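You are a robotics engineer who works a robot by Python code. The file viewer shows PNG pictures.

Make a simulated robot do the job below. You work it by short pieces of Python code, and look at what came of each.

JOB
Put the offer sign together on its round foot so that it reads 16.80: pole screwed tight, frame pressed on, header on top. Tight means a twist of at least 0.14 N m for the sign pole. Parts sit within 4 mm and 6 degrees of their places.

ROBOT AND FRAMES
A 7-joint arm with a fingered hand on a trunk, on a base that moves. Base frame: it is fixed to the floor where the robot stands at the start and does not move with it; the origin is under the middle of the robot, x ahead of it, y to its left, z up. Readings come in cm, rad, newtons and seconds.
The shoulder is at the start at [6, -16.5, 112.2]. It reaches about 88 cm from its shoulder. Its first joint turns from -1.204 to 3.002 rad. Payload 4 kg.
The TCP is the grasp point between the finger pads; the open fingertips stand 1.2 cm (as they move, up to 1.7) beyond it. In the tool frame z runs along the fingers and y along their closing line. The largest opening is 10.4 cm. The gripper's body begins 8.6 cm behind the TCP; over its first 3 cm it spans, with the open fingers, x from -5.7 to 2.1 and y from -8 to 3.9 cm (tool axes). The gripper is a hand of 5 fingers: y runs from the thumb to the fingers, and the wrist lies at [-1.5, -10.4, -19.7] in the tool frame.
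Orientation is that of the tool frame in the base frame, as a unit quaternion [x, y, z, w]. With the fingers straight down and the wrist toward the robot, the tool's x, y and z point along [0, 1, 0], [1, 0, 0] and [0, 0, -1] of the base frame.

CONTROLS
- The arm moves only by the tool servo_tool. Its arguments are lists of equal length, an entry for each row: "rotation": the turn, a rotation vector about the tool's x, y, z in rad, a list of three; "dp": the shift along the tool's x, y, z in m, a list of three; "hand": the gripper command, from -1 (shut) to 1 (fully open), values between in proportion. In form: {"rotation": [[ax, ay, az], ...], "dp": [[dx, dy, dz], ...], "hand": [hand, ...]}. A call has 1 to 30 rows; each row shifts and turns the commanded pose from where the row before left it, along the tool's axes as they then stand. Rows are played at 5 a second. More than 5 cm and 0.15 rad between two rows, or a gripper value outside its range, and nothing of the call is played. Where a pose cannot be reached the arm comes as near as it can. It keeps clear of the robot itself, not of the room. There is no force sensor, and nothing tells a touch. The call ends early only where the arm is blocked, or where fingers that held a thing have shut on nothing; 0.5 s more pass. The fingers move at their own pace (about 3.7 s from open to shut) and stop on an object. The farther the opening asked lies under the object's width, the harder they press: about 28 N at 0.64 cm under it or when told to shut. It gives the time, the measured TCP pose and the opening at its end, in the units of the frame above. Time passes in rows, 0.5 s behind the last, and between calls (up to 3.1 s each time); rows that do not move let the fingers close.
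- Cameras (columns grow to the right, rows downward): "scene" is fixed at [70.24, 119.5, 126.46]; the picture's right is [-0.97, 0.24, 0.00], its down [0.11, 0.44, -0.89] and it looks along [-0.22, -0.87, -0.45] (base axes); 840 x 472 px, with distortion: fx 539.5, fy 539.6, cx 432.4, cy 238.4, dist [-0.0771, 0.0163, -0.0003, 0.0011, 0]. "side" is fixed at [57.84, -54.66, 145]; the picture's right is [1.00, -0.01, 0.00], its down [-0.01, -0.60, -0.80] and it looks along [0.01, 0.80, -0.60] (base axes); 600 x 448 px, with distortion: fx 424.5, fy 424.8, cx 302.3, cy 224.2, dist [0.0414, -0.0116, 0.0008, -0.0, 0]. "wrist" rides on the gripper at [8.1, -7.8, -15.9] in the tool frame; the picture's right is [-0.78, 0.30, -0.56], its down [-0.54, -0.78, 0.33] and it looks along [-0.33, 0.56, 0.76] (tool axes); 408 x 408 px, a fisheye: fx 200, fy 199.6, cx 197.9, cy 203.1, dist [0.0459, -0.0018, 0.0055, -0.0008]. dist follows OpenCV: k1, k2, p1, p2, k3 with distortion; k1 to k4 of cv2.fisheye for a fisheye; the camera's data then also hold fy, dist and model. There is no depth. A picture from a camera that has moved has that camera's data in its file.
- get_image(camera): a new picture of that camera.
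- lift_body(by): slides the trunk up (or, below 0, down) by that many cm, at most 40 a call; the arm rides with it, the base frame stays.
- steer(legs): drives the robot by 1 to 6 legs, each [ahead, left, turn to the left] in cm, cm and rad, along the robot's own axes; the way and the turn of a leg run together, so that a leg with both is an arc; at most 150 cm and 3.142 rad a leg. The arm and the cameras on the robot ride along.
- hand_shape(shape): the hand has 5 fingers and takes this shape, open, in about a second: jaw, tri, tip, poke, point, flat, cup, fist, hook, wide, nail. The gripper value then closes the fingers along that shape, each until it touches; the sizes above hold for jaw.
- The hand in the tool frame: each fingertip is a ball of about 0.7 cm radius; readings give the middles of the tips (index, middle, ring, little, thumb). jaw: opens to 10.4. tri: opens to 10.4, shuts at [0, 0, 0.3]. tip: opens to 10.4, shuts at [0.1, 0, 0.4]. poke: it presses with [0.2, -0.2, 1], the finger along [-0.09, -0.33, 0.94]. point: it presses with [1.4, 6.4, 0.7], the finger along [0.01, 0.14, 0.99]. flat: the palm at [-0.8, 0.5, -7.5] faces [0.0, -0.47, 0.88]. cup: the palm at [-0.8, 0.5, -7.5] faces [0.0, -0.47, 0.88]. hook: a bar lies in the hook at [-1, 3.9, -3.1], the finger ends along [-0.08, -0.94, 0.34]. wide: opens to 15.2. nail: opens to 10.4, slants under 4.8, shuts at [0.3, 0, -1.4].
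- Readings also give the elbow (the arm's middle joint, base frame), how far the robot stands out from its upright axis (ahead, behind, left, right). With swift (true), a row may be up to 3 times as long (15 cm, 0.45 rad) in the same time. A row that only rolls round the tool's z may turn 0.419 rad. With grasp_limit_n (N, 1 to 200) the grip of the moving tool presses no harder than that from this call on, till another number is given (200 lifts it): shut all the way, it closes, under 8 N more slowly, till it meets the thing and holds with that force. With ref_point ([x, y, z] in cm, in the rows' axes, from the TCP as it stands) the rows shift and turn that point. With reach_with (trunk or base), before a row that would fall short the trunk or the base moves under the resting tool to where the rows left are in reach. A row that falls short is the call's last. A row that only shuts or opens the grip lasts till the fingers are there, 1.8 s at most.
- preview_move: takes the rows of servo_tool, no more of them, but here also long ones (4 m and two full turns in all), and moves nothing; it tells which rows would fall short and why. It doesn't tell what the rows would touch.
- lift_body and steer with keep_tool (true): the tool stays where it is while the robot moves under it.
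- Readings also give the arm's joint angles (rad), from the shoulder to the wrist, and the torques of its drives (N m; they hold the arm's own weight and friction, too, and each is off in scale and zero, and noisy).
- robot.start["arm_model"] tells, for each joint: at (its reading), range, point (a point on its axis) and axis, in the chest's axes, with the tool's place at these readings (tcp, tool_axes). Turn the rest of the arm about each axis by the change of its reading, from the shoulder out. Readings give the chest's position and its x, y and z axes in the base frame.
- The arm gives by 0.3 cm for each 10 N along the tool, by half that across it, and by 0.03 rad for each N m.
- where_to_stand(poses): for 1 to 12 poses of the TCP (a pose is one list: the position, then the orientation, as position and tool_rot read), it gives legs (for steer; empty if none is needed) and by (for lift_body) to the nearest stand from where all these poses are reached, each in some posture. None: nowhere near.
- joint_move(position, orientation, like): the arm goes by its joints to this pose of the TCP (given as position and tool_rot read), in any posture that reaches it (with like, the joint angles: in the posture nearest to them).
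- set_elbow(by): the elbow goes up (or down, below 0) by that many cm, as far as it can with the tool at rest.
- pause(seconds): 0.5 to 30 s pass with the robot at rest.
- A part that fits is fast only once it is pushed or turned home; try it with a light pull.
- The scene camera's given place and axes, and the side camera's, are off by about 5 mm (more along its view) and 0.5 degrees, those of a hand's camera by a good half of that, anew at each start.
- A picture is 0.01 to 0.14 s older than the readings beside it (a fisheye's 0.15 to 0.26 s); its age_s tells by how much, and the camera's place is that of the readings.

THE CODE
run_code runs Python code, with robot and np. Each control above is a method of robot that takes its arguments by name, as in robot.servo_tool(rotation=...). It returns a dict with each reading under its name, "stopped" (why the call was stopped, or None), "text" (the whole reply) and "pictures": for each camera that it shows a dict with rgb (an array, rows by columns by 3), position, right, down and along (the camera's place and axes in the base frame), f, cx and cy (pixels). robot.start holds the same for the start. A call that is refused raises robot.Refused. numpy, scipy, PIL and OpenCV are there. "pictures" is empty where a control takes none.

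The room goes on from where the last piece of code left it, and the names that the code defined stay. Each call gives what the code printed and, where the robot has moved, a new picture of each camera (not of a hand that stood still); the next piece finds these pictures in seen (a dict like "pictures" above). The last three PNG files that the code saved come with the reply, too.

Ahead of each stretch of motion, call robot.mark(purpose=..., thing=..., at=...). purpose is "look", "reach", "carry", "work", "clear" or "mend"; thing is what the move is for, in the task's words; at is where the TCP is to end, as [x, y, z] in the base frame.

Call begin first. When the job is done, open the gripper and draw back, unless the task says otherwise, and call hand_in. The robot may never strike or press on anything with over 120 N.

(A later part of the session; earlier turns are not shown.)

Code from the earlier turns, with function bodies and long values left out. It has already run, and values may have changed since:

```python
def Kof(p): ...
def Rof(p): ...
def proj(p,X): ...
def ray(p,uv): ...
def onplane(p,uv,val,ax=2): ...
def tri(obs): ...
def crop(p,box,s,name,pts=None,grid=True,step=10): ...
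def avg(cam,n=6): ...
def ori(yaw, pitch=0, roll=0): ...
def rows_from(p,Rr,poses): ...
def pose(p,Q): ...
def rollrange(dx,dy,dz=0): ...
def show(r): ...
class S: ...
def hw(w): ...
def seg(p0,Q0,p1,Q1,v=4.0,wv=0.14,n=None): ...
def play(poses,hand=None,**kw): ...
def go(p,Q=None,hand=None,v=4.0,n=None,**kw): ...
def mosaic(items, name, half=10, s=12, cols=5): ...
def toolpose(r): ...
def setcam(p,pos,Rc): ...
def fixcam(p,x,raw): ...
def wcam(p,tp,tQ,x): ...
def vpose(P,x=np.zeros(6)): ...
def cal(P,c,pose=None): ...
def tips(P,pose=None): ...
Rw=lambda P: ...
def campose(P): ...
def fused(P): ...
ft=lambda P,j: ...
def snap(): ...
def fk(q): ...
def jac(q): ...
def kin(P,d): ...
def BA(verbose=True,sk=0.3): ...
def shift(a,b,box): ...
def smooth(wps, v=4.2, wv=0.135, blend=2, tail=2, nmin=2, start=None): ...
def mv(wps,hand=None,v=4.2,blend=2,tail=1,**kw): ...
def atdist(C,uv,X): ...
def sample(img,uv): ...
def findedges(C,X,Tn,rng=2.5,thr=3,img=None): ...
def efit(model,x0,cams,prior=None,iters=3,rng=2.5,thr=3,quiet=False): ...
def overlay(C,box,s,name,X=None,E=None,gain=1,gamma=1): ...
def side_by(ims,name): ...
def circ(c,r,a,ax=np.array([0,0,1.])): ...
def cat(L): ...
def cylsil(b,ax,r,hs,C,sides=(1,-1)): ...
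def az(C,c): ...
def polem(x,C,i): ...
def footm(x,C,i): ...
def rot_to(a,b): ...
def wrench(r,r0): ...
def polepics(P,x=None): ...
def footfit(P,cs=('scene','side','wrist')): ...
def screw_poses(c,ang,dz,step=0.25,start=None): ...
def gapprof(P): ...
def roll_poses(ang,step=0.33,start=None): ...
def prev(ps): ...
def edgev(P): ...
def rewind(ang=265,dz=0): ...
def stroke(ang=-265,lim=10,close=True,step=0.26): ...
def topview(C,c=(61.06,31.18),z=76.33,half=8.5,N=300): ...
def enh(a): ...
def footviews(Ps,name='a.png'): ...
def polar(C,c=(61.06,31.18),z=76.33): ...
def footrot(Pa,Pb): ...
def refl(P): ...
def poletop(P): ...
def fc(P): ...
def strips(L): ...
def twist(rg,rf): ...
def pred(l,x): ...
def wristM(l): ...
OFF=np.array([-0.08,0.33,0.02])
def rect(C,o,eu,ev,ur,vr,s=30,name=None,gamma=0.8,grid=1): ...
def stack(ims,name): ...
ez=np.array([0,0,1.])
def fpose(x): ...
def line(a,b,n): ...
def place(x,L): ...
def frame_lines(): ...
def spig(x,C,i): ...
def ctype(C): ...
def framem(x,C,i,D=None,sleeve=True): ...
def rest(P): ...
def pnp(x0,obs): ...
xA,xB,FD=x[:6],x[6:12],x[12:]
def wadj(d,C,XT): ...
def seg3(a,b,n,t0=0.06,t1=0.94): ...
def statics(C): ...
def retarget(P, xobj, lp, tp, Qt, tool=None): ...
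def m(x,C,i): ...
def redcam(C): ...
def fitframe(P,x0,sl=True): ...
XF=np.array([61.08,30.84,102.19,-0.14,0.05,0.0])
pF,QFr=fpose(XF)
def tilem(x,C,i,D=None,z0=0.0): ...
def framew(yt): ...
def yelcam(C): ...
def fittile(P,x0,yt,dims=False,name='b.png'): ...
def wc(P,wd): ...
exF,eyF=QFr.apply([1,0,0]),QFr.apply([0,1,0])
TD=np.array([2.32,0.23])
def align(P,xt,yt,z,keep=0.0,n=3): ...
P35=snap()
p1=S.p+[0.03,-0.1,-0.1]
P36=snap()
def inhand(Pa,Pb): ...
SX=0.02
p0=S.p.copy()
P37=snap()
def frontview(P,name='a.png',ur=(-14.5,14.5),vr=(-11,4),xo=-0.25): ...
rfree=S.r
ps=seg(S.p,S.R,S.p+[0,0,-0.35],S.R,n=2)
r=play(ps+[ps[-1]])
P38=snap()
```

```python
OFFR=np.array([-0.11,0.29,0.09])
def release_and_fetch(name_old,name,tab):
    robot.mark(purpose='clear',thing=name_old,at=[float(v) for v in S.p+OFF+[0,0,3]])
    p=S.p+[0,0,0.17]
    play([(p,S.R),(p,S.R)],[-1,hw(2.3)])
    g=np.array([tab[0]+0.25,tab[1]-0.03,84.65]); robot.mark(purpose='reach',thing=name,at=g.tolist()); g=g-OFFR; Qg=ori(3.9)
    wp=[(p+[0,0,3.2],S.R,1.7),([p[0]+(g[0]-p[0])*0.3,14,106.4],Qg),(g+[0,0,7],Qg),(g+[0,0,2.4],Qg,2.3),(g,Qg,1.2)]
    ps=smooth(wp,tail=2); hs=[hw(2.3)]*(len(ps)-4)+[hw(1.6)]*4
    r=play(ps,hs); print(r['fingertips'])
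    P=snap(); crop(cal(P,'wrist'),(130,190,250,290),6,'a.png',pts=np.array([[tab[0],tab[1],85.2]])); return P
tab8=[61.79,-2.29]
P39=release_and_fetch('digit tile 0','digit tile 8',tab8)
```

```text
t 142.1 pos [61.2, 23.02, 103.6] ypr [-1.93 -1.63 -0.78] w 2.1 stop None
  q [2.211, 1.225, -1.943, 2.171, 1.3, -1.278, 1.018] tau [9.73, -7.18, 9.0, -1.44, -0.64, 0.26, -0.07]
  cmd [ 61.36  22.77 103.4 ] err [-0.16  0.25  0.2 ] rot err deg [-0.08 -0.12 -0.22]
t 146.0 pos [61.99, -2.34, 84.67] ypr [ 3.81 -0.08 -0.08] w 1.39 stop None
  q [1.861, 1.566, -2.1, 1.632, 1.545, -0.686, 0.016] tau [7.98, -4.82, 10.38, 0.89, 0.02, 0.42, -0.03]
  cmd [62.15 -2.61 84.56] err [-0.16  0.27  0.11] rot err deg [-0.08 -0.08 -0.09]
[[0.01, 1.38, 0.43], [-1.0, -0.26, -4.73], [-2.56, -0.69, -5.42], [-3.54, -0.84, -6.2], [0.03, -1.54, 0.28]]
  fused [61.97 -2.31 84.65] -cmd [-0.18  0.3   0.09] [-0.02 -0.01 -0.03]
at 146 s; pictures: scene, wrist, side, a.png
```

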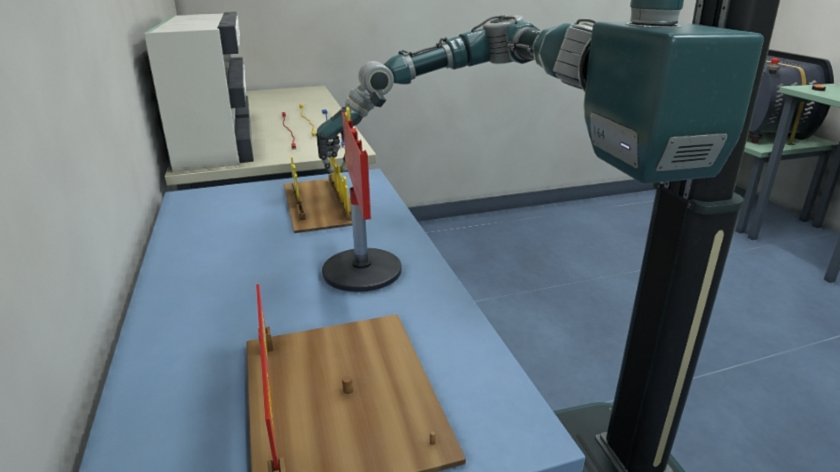

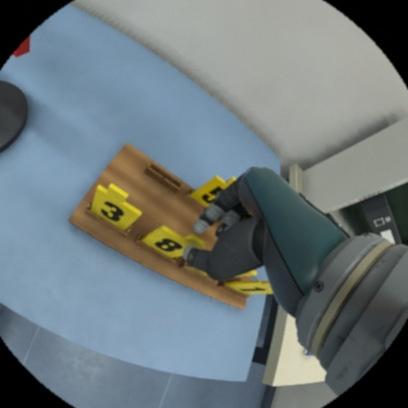

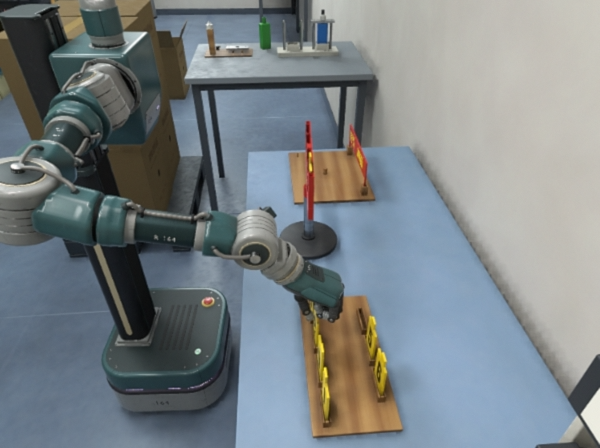

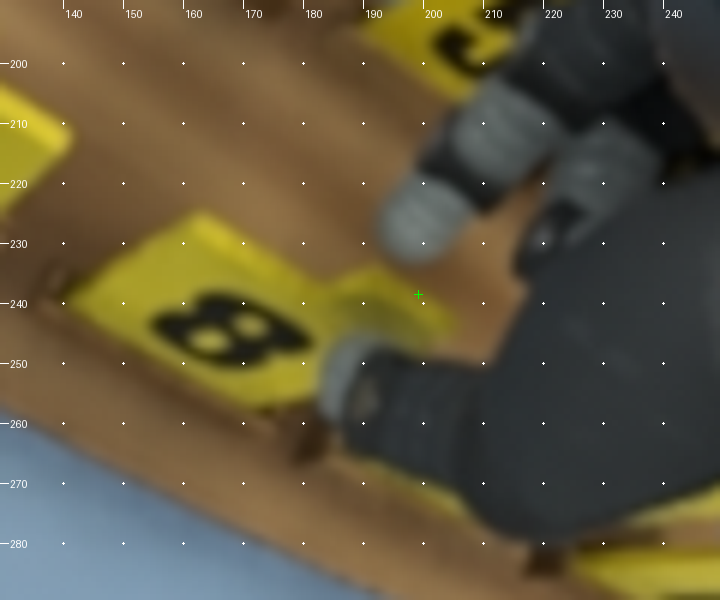

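```python
def carry(name,yt,ytab):
    r=play([(S.p,S.R)]*2,-1,grasp_limit_n=9); print(r['fingertips'])
    t=pF+QFr.apply([0.22,yt+ytab,9.75])
    robot.mark(purpose='carry',thing=name,at=[float(t[0]),float(t[1]),103.6])
    t=t-OFF; p=S.p.copy(); Qi=ori(-1.0,-1.0)
    r=mv([(p+[0,0,2.4],None,1.2),(p+[0,0.5,12.5],None,3.5),([64,10,112.5],Qi,3.8),(t+[0.5,-0.5,3.6],Qi,3.4),(t+[0,0,2.6],Qi,1.2),(t,Qi,1.3)],tail=3); print(r['fingertips'],r['elbow'])
    P=snap(); c=pF+QFr.apply([0,yt,0.95]); return P,fittile(P,[c[0],c[1],c[2],0,0,0],yt)
P40,xt=carry('digit tile 8',-3.65,-1.1)
```

```text
t 147.7 pos [61.99, -2.34, 84.68] ypr [ 3.81 -0.08 -0.08] w 0.01 stop None
  q [1.861, 1.566, -2.098, 1.632, 1.543, -0.686, 0.016] tau [7.57, -4.93, 10.28, 0.35, 0.1, 0.46, -0.04]
  cmd [62.15 -2.61 84.56] err [-0.16  0.27  0.12] rot err deg [-0.08 -0.08 -0.09]
[[0.23, 0.44, 0.41], [-0.91, -0.44, -5.52], [-2.49, -0.68, -6.23], [-3.56, -0.6, -6.77], [0.01, -0.88, 0.36]]
t 152.9 pos [61.26, 25.99, 111.95] ypr [-1.13 -1.05 -0.07] w 0.01 stop None
  q [2.276, 1.098, -1.773, 2.054, 1.496, -1.431, 0.981] tau [10.11, -7.75, 8.43, -2.07, -0.63, 0.29, -0.06]
  cmd [ 61.38  25.76 111.92] err [-0.12  0.23  0.03] rot err deg [-0.07 -0.05 -0.14]
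[[0.23, 0.44, 0.41], [-0.94, -0.3, -5.79], [-2.48, -0.42, -6.53], [-3.7, -0.55, -7.07], [0.01, -0.88, 0.36]] [31.58, 0.23, 123.51]
  fused [ 61.2   26.   112.03] -cmd [-0.17  0.24  0.11] [-0.05 -0.04 -0.18]
fit [ 60.65  27.03 103.02   1.69   2.52   0.41  -0.07   0.04   0.01  -0.
   0.02  -0.05] sig [0.03 0.06 0.09 0.44 0.43 0.62 0.03 0.04 0.07 0.1  0.08 0.07] n [32, 27, 165] med 0.14
in frame [-0.42 -0.16  0.83] [1.83 2.47 0.4 ]
at 153 s; pictures: scene, wrist, side, b.png
```

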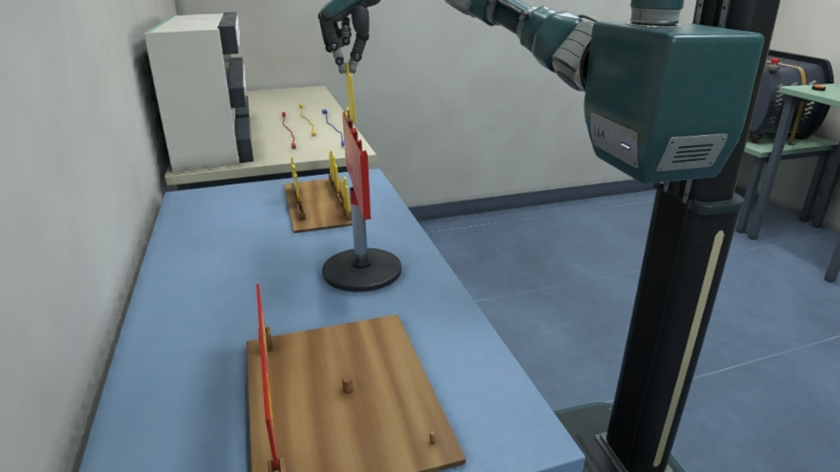

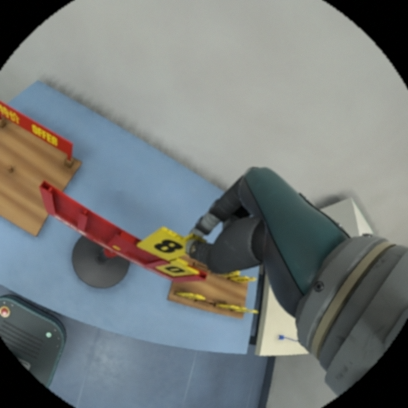

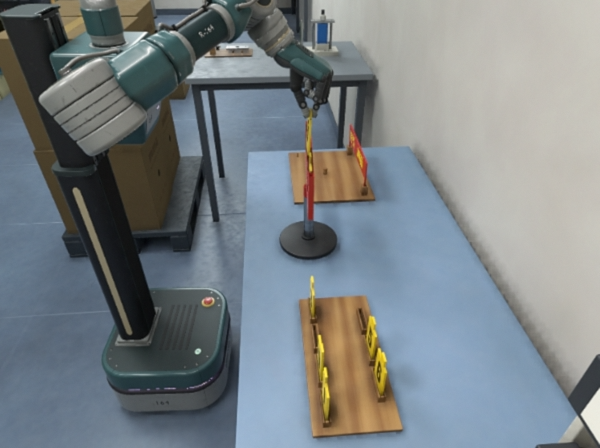

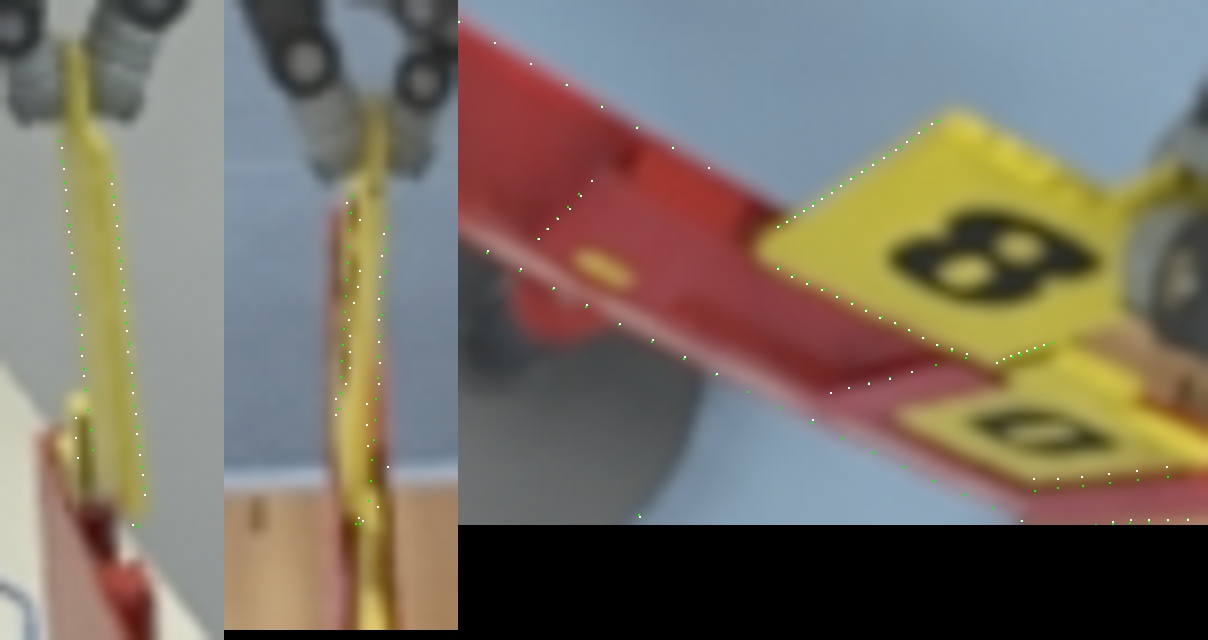

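```python
ps=align(P40,xt,-3.65,0.25,keep=0.1)
r=play(ps+[ps[-1]]*2); print(r['fingertips'])
P41=snap(); c=pF+QFr.apply([0,-3.65,0.25]); xt=fittile(P41,[*c,0,0,0],-3.65)
```

```text
shift [ 0.06  0.2  -0.56]
t 154.0 pos [61.31, 26.3, 111.35] ypr [-2.82 -3.34 -0.49] w 0.01 stop None
  q [2.3, 1.098, -1.817, 2.098, 1.442, -1.41, 1.051] tau [9.58, -7.54, 8.66, -2.43, -0.64, 0.25, -0.11]
  cmd [ 61.44  25.96 111.36] err [-0.13  0.34 -0.01] rot err deg [-0.23 -0.08 -0.21]
[[0.04, 0.46, 0.3], [-0.94, -0.3, -5.79], [-2.48, -0.42, -6.53], [-3.7, -0.55, -7.07], [0.01, -0.88, 0.36]]
  fused [ 61.24  26.31 111.37] -cmd [-0.2   0.35  0.01] [-0.12 -0.02 -0.22]
fit [ 60.87  27.04 102.39   1.33   1.44  -1.42  -0.01  -0.03   0.06  -0.03
  -0.    -0.  ] sig [0.04 0.06 0.15 0.4  0.52 0.64 0.03 0.04 0.07 0.1  0.08 0.07] n [34, 30, 172] med 0.15
in frame [-0.2  -0.15  0.2 ] [ 1.47  1.39 -1.42]
at 154 s; pictures: scene, wrist, side, b.png
```

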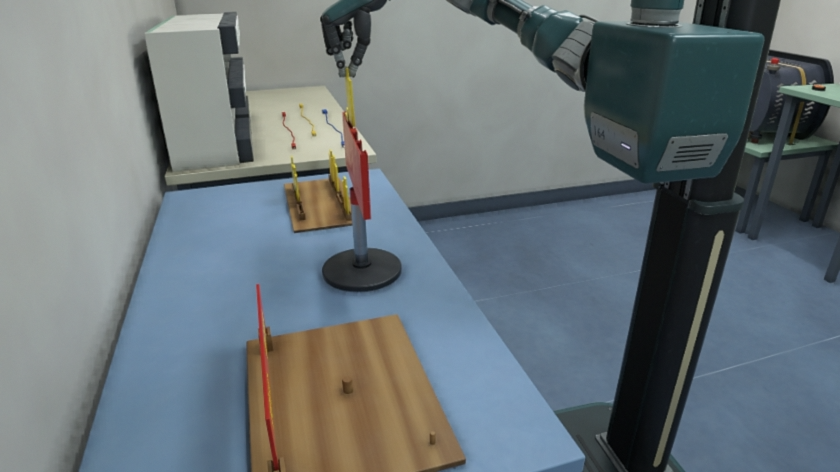

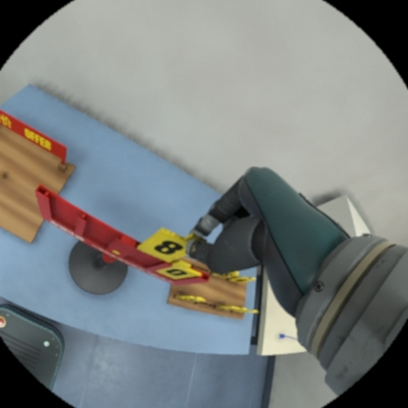

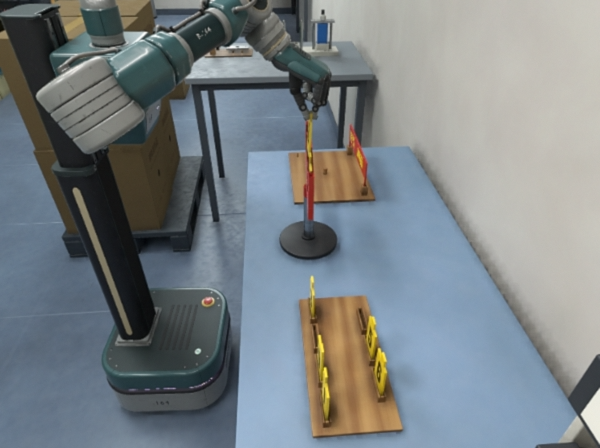

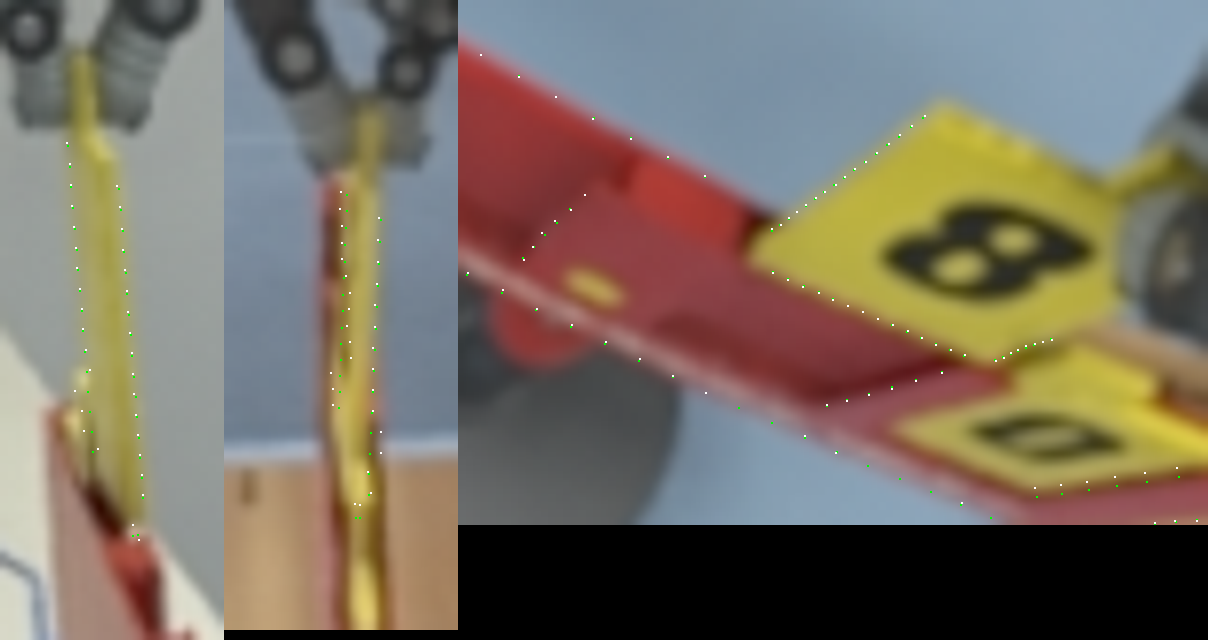

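```python
ps=align(P41,xt,-3.65,0.1,keep=0.3,n=2)
r=play(ps+[ps[-1]]*2); print(r['fingertips'])
P42=snap(); c=pF+QFr.apply([0,-3.65,0.1]); xt=fittile(P42,[*c,0,0,0],-3.65)
print(shift(P40['wrist'],P41['wrist'],(150,232,184,252)),shift(P41['wrist'],P42['wrist'],(150,232,184,252)))
```

```text
shift [ 0.05 -0.02 -0.11]
t 154.9 pos [61.33, 26.28, 111.32] ypr [-3.59 -4.28  0.54] w 0.01 stop None
  q [2.293, 1.11, -1.817, 2.112, 1.421, -1.398, 1.075] tau [9.86, -6.39, 8.49, -1.64, -0.7, 0.24, -0.09]
  cmd [ 61.49  25.94 111.25] err [-0.16  0.34  0.07] rot err deg [-0.27 -0.12  0.13]
[[0.04, 0.46, 0.3], [-0.94, -0.3, -5.79], [-2.48, -0.42, -6.53], [-3.7, -0.55, -7.07], [0.01, -0.88, 0.36]]
  fused [ 61.32  26.25 111.33] -cmd [-0.18  0.31  0.08] [-0.27 -0.08  0.12]
fit [ 61.08  27.24 102.51   0.56   1.36  -0.35   0.05   0.06  -0.04  -0.07
  -0.02  -0.08] sig [0.04 0.06 0.1  0.44 0.48 0.6  0.03 0.04 0.07 0.11 0.08 0.07] n [32, 30, 170] med 0.16
in frame [0.01 0.05 0.32] [ 0.7   1.31 -0.35]
[0.33 1.11] [-0.03  0.04]
at 155 s; pictures: scene, wrist, side, b.png
```

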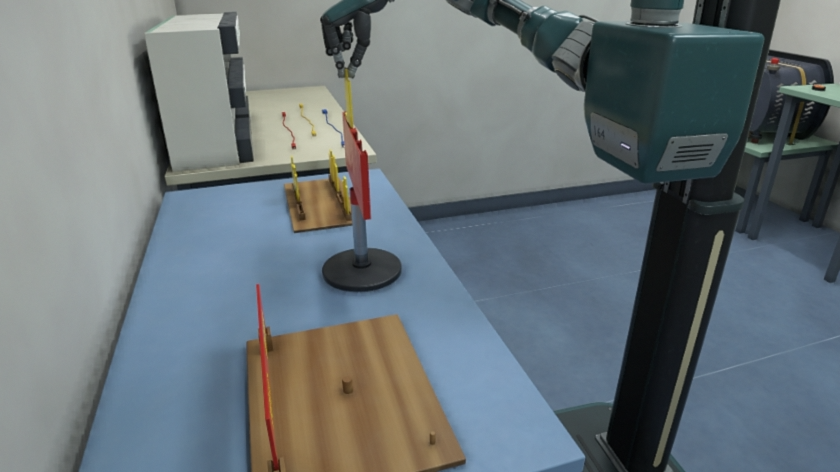

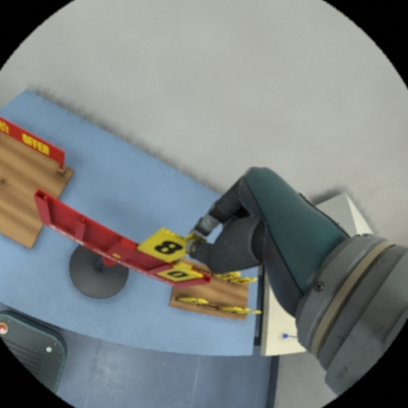

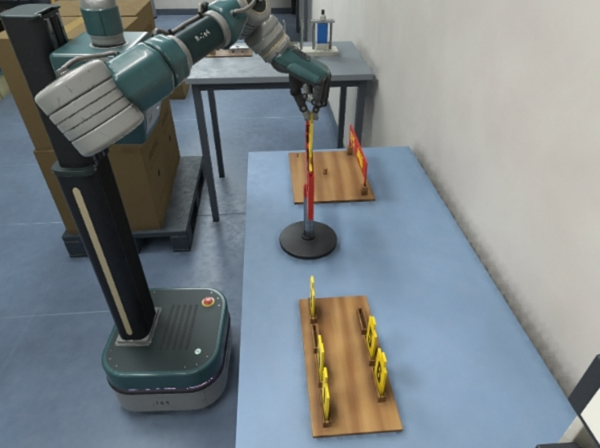

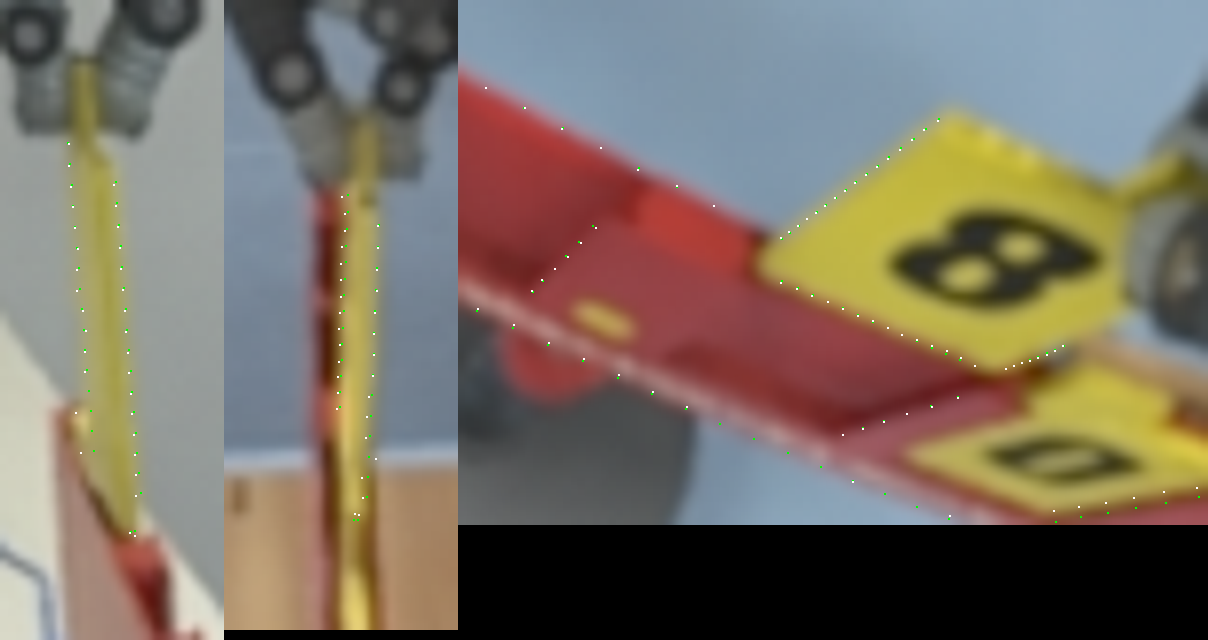

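```python
def insert(P,xt,yt,box):
    rfree=S.r; p,Q=fpose(xt); e=QFr.inv().apply(p-pF)-[0,yt,0]; top=QFr.inv().apply(p+Q.apply([0,0,8.5])-pF)-[0,yt,0]
    p1=S.p+[(SX-e[0]),-e[1]*0.8,-0.05]; p2=np.array([p1[0],p1[1],110.3])
    ps=[(p1,S.R)]+seg(p1,S.R,p2,S.R,n=3)
    r=play(ps+[ps[-1]]); w=wrench(r,rfree); Pn=snap(); sh=shift(P['wrist'],Pn['wrist'],box); print('shift',sh)
    if w[2]>2.5 or np.abs(sh).max()>1.3:
        c=pF+QFr.apply([0,yt,-0.3]); fittile(Pn,[*c,0,0,0],yt); return Pn,False
    d=-(top-e)[:2]*0.7; rfree=S.r
    r=mv([(p2+[d[0],d[1],-0.8],None,0.8),([p2[0]+d[0],p2[1]+d[1],103.9],None,1.0),([p2[0]+d[0],p2[1]+d[1],103.27],None,0.32)],blend=1,tail=1); wrench(r,rfree); print(r['fingertips'])
    Pn=snap(); frontview(Pn); return Pn,True
P43,ok=insert(P42,xt,-3.65,(150,232,184,252)); print(ok)
```

```text
t 156.0 pos [61.33, 26.09, 110.39] ypr [-3.59 -4.28  0.54] w 0.01 stop None
  q [2.278, 1.119, -1.822, 2.128, 1.401, -1.386, 1.086] tau [9.9, -6.37, 8.27, -1.31, -0.83, 0.33, -0.02]
  cmd [ 61.5  25.9 110.3] err [-0.17  0.19  0.09] rot err deg [-0.27 -0.12  0.13]
  ext F [ 0.07 -0.47  1.04] M [0.03 0.29 0.09] dtau [ 0.04  0.02 -0.22  0.33 -0.13  0.09  0.07]
  fused [ 61.3   26.11 110.39] -cmd [-0.2   0.21  0.09] [-0.25 -0.08  0.12]
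shift [-0.02 -0.12]
t 158.5 pos [61.26, 26.12, 103.68] ypr [-3.59 -4.61  0.55] w 0.01 stop None
  q [2.142, 1.171, -1.873, 2.225, 1.222, -1.3, 1.176] tau [7.13, -6.7, 5.86, -0.76, 0.08, 0.11, -0.08]
  cmd [ 61.36  25.86 103.27] err [-0.1   0.26  0.41] rot err deg [-0.28 -0.45  0.13]
  ext F [-0.76 -0.74  5.89] M [-0.04 -0.35 -0.06] dtau [-2.77 -0.33 -2.41  0.55  0.91 -0.22 -0.06]
[[0.25, 0.48, 0.4], [-0.94, -0.3, -5.79], [-2.48, -0.42, -6.53], [-3.7, -0.55, -7.07], [0.01, -0.88, 0.36]]
  fused [ 61.27  26.13 103.7 ] -cmd [-0.1   0.27  0.43] [-0.23 -0.41  0.09]
True
at 159 s; pictures: scene, wrist, side, a.png
```

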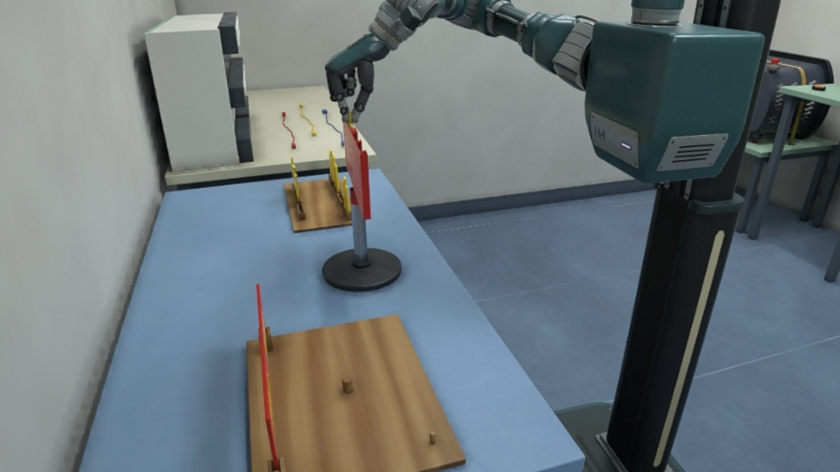

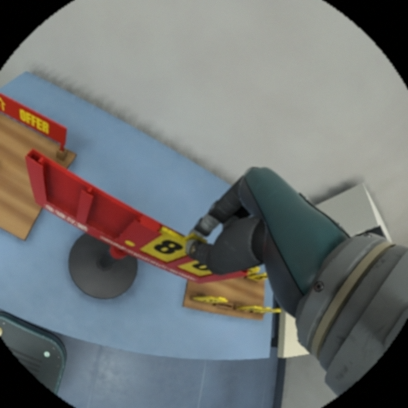

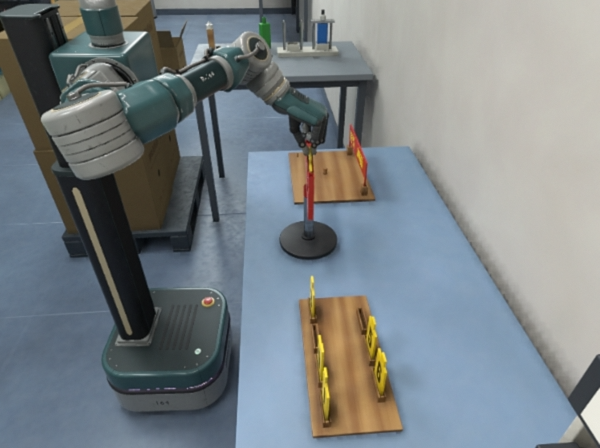

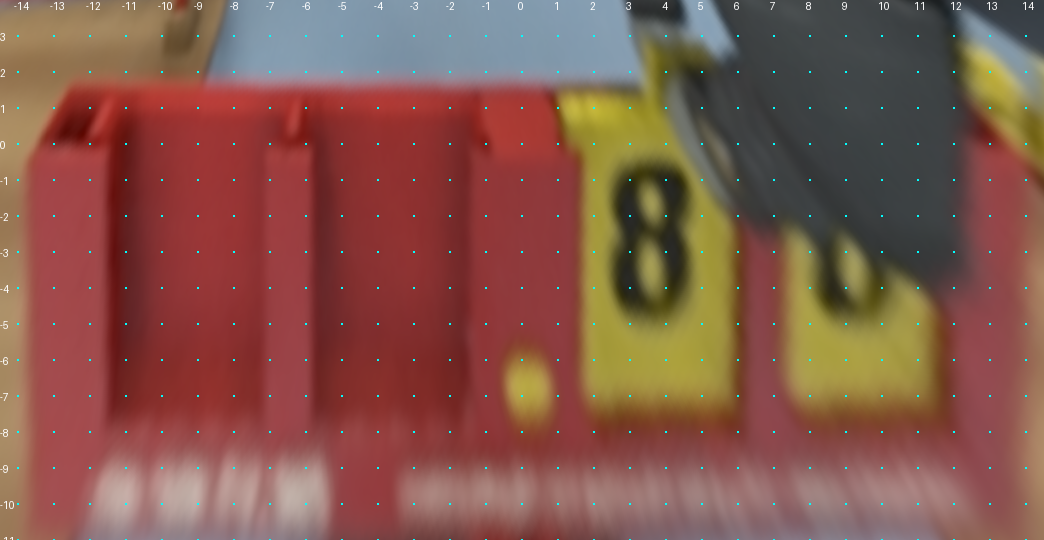

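```python
tab6=[72.40,-11.85]
OFFR=np.array([-0.16,0.3,0.09])
if prev([(np.array([64,14,106.4]),ori(3.9)),(np.array([72.8,-12.2,92]),ori(3.9)),(np.array([72.8,-12.2,84.5]),ori(3.9))]):
    P44=release_and_fetch('digit tile 8','digit tile 6',tab6)
```

```text
3 every row is in reach
t 160.4 pos [61.37, 26.18, 103.41] ypr [-3.59 -4.28  0.54] w 2.32 stop None
  q [2.142, 1.171, -1.873, 2.227, 1.223, -1.302, 1.178] tau [10.36, -5.91, 8.68, -0.77, -0.74, 0.17, -0.07]
  cmd [ 61.36  25.86 103.44] err [ 0.01  0.32 -0.03] rot err deg [-0.27 -0.12  0.13]
t 165.1 pos [72.76, -12.04, 84.59] ypr [ 3.97 -0.07 -0.25] w 1.34 stop None
  q [1.569, 1.15, -1.904, 0.799, 2.182, -0.764, -0.639] tau [12.53, 0.26, 7.08, -1.13, 0.45, 0.35, -0.07]
  cmd [ 72.81 -12.18  84.56] err [-0.05  0.14  0.03] rot err deg [-0.24 -0.09  0.07]
[[0.12, 1.06, 0.28], [-0.76, -0.37, -4.92], [-2.54, -0.7, -5.74], [-3.6, -0.85, -6.4], [0.03, -1.12, 0.18]]
  fused [ 72.78 -12.01  84.67] -cmd [-0.03  0.17  0.11] [-0.18 -0.04  0.07]
at 165 s; pictures: scene, wrist, side, a.png
```

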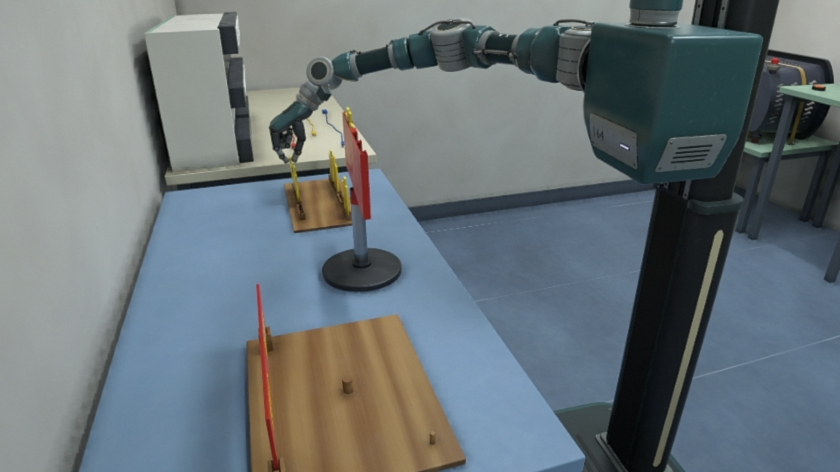

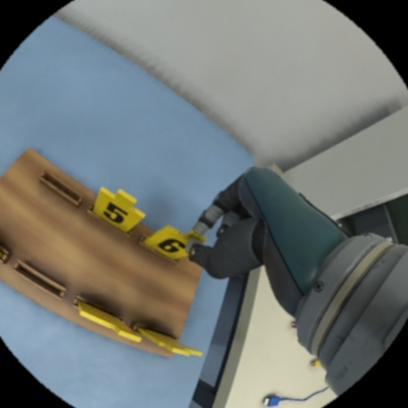

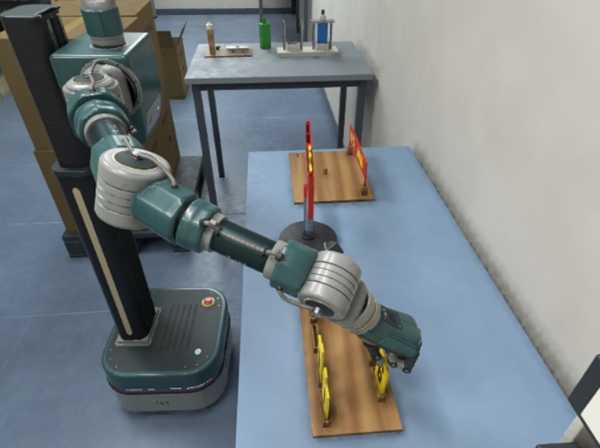

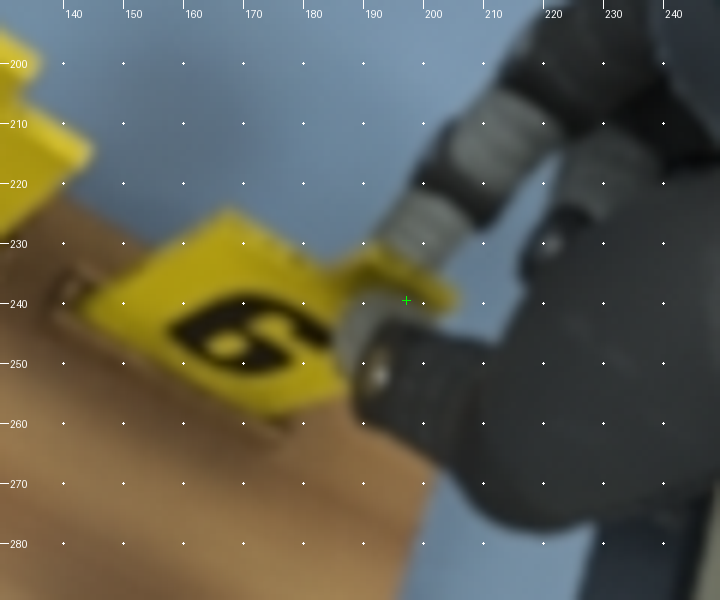

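```python
def framew(yt):
    W,T_,H=FD[:3]; L=[line([-T_,W,-.5],[-T_,W,-H+.6],12),line([-T_,-W,-3.5],[-T_,-W,-H+.6],8),line([-T_,-W+.5,-H],[-T_,W-.5,-H],30)]
    if yt+4<W-.6: L.append(line([T_,yt+3.5,0],[T_,W-.4,0],int(max(3,2*(W-yt-4)))))
    else: L.append(line([T_,W-1.4,0],[T_,W-.4,0],4))
    for y in (7.05,11.25): L.append(line([-T_,y,-.6],[-T_,y,-6.5],8))
    return place(XF,L)
P45,xt=carry('digit tile 6',3.65,-0.55)
```

```text
t 167.5 pos [72.72, -11.93, 84.65] ypr [ 3.97 -0.08 -0.08] w 0.04 stop None
  q [1.573, 1.154, -1.906, 0.806, 2.176, -0.764, -0.632] tau [13.42, 0.25, 7.1, -1.05, 0.41, 0.43, 0.01]
  cmd [ 72.81 -12.18  84.56] err [-0.09  0.25  0.09] rot err deg [-0.08 -0.08  0.07]
[[0.12, 0.65, 0.46], [-0.75, -0.33, -5.82], [-2.54, -0.59, -6.51], [-3.65, -0.51, -7.05], [-0.03, -0.84, 0.32]]
t 174.1 pos [61.18, 34.03, 112.06] ypr [-0.97 -1.05 -0.07] w 0.05 stop None
  q [2.314, 0.878, -1.826, 2.058, 1.515, -1.393, 1.196] tau [10.99, -5.61, 8.01, -2.63, -0.76, 0.25, -0.03]
  cmd [ 61.4   33.61 111.92] err [-0.22  0.42  0.14] rot err deg [-0.07 -0.05  0.03]
[[0.22, 0.53, 0.39], [-0.75, -0.33, -5.82], [-2.48, -0.31, -6.6], [-3.65, -0.51, -7.05], [-0.03, -0.84, 0.32]] [35.52, 4.96, 127.94]
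  fused [ 61.23  33.99 112.06] -cmd [-0.17  0.38  0.14] [-0.1  -0.08  0.06]
fit [ 60.5   34.87 103.44  10.8    4.3    3.05  -0.05   0.05   0.12  -0.04
  -0.04  -0.01] sig [0.03 0.06 0.06 0.47 0.38 0.69 0.05 0.04 0.1  0.1  0.09 0.08] n [33, 30, 148] med 0.17
in frame [-0.59  0.38  1.25] [10.94  4.25  3.04]
at 174 s; pictures: scene, wrist, side, b.png
```

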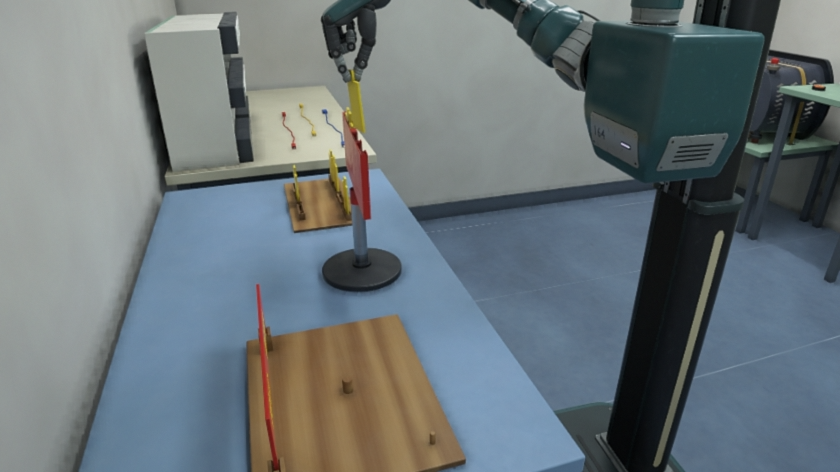

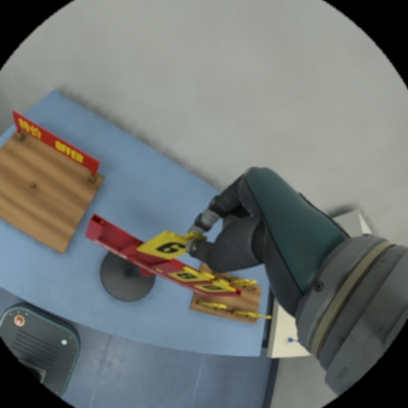

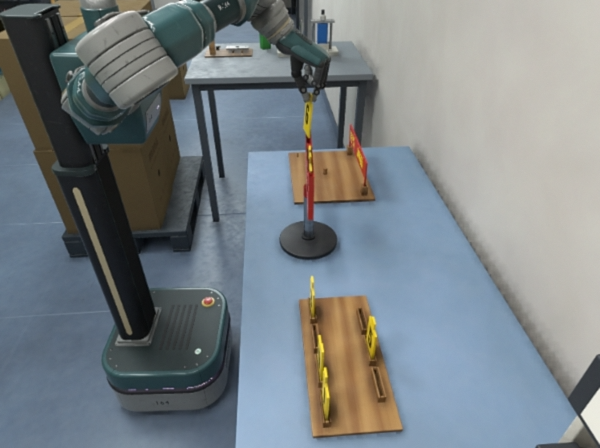

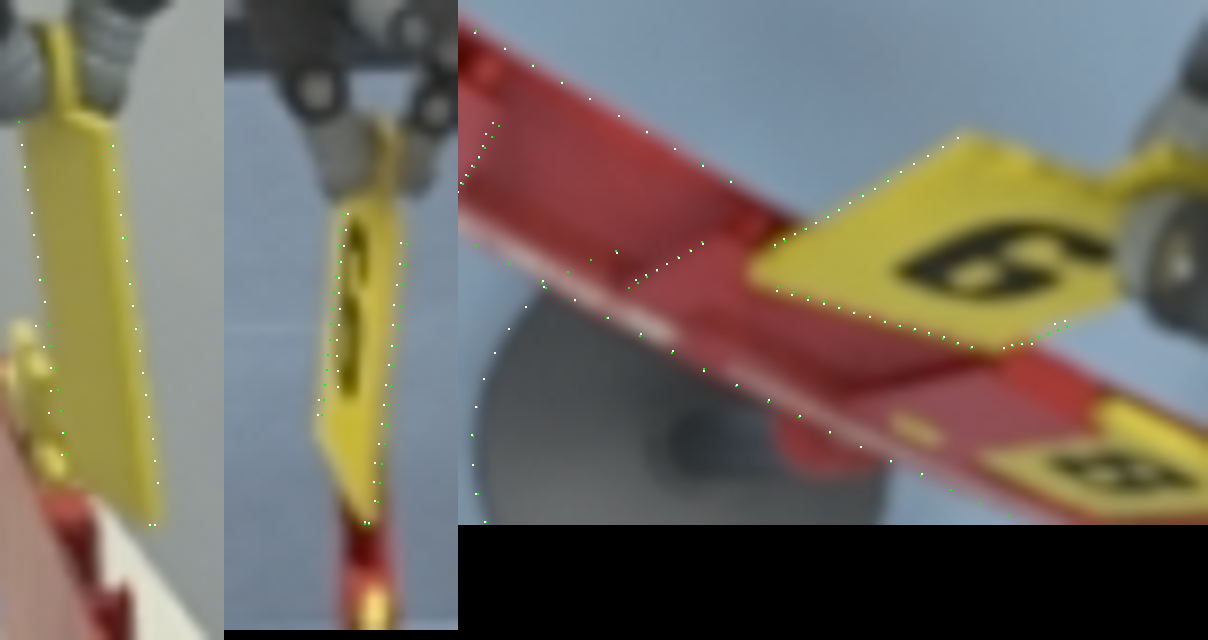

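```python
def tilem(x,C,i,D=None,z0=0.0):
    TW,TT=TD if D is None else D; p,Q=fpose(x); c=Q.inv().apply(C['position']-p); t=ctype(C)
    cs=np.array([[a*TT,b*TW] for a in(-1,1) for b in(-1,1)]); v=cs-c[:2]; m0=-c[:2]
    an=np.arctan2(m0[0]*v[:,1]-m0[1]*v[:,0],v@m0); A,B=cs[an.argmax()],cs[an.argmin()]
    vl=lambda c_,a,b,n:line([c_[0],c_[1],a],[c_[0],c_[1],b],n)
    if t=='w': L=[vl(A,0.6,7,16),vl(B,0.5,2.6,8),line([-TT,-TW+.4,0],[-TT,TW-.4,0],14)]
    elif t=='sc': L=[vl(A,2.8,7.0,12),vl(B,0.8,7.3,16),line([-.05,TW,0],[.05,TW,0],2)]
    else: L=[vl(A,0.4,1.8,6),vl(B,0.6,7.3,14),line([-.05,-TW,0],[.05,-TW,0],2)]
    return place(x,L)
xt=fittile(P45,xt[:6],3.65)
ps=align(P45,xt,3.65,0.4,keep=0.05,n=4)
r=play(ps+[ps[-1]]*2); print(r['fingertips'])
P46=snap(); c=pF+QFr.apply([0,3.65,0.4]); xt=fittile(P46,[*c,0,0,0],3.65)
print(shift(P45['wrist'],P46['wrist'],(152,234,184,252)))
```

```text
fit [ 60.48  34.88 103.45  10.86   4.37   3.19  -0.05   0.05   0.12  -0.04
  -0.05  -0.02] sig [0.03 0.06 0.06 0.47 0.38 0.7  0.05 0.04 0.1  0.1  0.1  0.08] n [30, 22, 148] med 0.17
in frame [-0.61  0.39  1.26] [10.99  4.32  3.18]
shift [-0.17 -0.08 -0.79]
t 175.4 pos [61.12, 33.97, 111.36] ypr [-10.95  -5.5   -2.16] w 0.04 stop None
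  q [2.358, 0.812, -1.887, 2.119, 1.415, -1.477, 1.449] tau [11.41, -4.58, 7.66, -2.75, -0.8, 0.01, -0.11]
  cmd [ 61.23  33.53 111.13] err [-0.11  0.44  0.23] rot err deg [-0.    0.13  0.25]
[[0.18, 0.58, 0.32], [-0.75, -0.33, -5.82], [-2.48, -0.31, -6.6], [-3.65, -0.51, -7.05], [-0.03, -0.84, 0.32]]
  fused [ 61.1   33.94 111.42] -cmd [-0.13  0.41  0.29] [0.05 0.11 0.19]
fit [ 61.43  34.14 102.48  -6.33  -1.68  -2.22  -0.01   0.06  -0.02  -0.01
  -0.13  -0.03] sig [0.04 0.07 0.1  0.48 0.48 0.66 0.04 0.03 0.08 0.1  0.09 0.08] n [24, 19, 147] med 0.12
in frame [ 0.34 -0.35  0.29] [-6.19 -1.73 -2.21]
[ 0.86 -1.14]
at 175 s; pictures: scene, wrist, side, b.png
```

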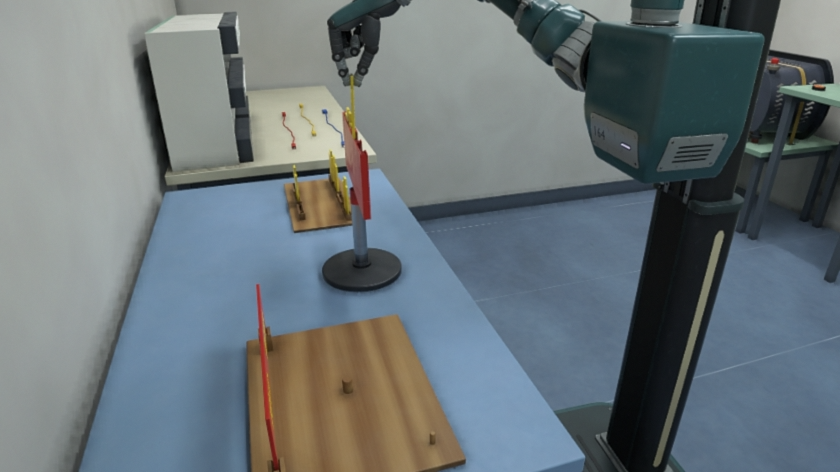

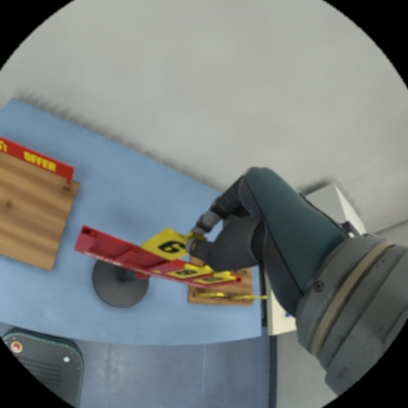

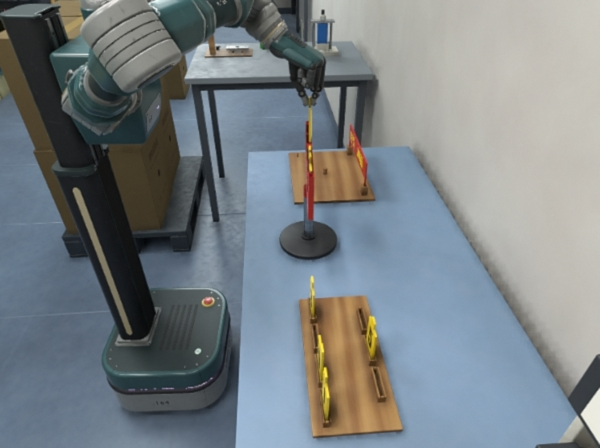

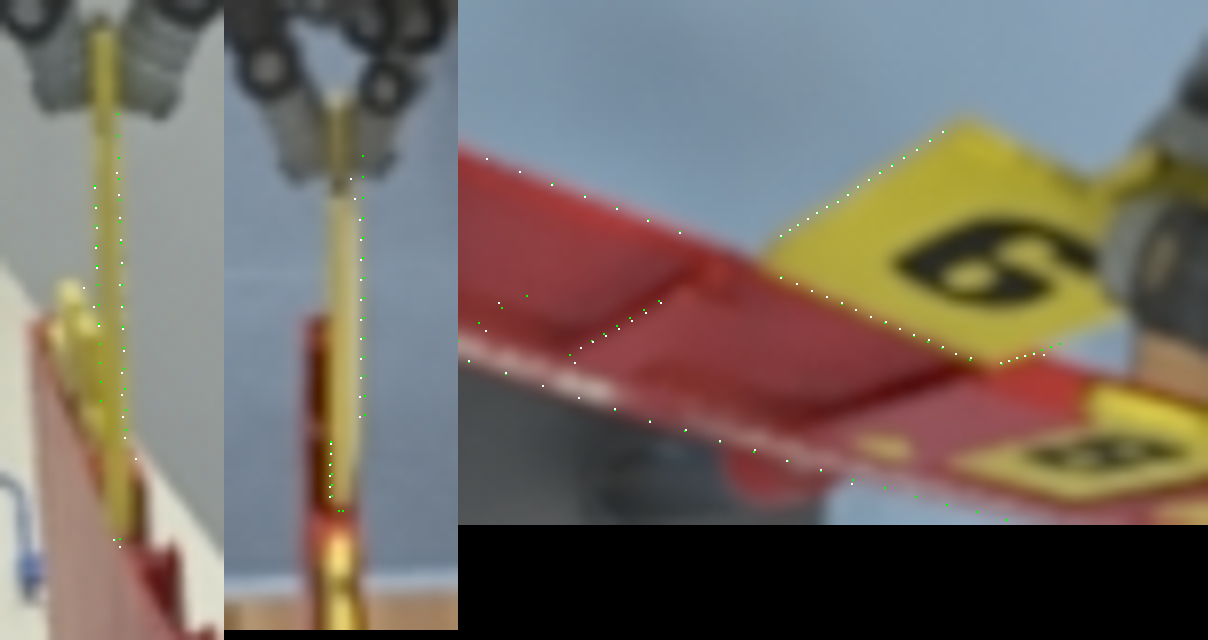

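```python
ps=align(P46,xt,3.65,0.3,keep=0.1,n=3)
r=play(ps+[ps[-1]]*2); print(r['fingertips'])
P47=snap(); c=pF+QFr.apply([0,3.65,0.3]); xt=fittile(P47,[*c,0,0,0],3.65)
print(shift(P46['wrist'],P47['wrist'],(152,234,184,252)))
```

```text
shift [-0.06  0.02 -0.  ]
t 176.5 pos [61.05, 34.0, 111.3] ypr [-5.82 -3.92 -0.61] w 0.04 stop None
  q [2.339, 0.862, -1.864, 2.114, 1.445, -1.415, 1.34] tau [11.03, -4.43, 7.86, -2.59, -0.83, 0.12, -0.01]
  cmd [ 61.17  33.54 111.13] err [-0.12  0.46  0.17] rot err deg [-0.34  0.02 -0.09]
[[0.18, 0.58, 0.32], [-0.75, -0.33, -5.82], [-2.48, -0.31, -6.6], [-3.65, -0.51, -7.05], [-0.03, -0.84, 0.32]]
  fused [ 61.07  33.98 111.26] -cmd [-0.1   0.43  0.13] [-0.27  0.07 -0.16]
fit [ 61.02  34.51 102.62  -1.2    0.44  -0.09  -0.07   0.01  -0.    -0.
  -0.03  -0.09] sig [0.04 0.06 0.09 0.47 0.45 0.7  0.04 0.03 0.08 0.1  0.09 0.08] n [21, 14, 153] med 0.13
in frame [-0.07  0.02  0.43] [-1.06  0.39 -0.09]
[0.09 0.  ]
at 177 s; pictures: scene, wrist, side, b.png
```

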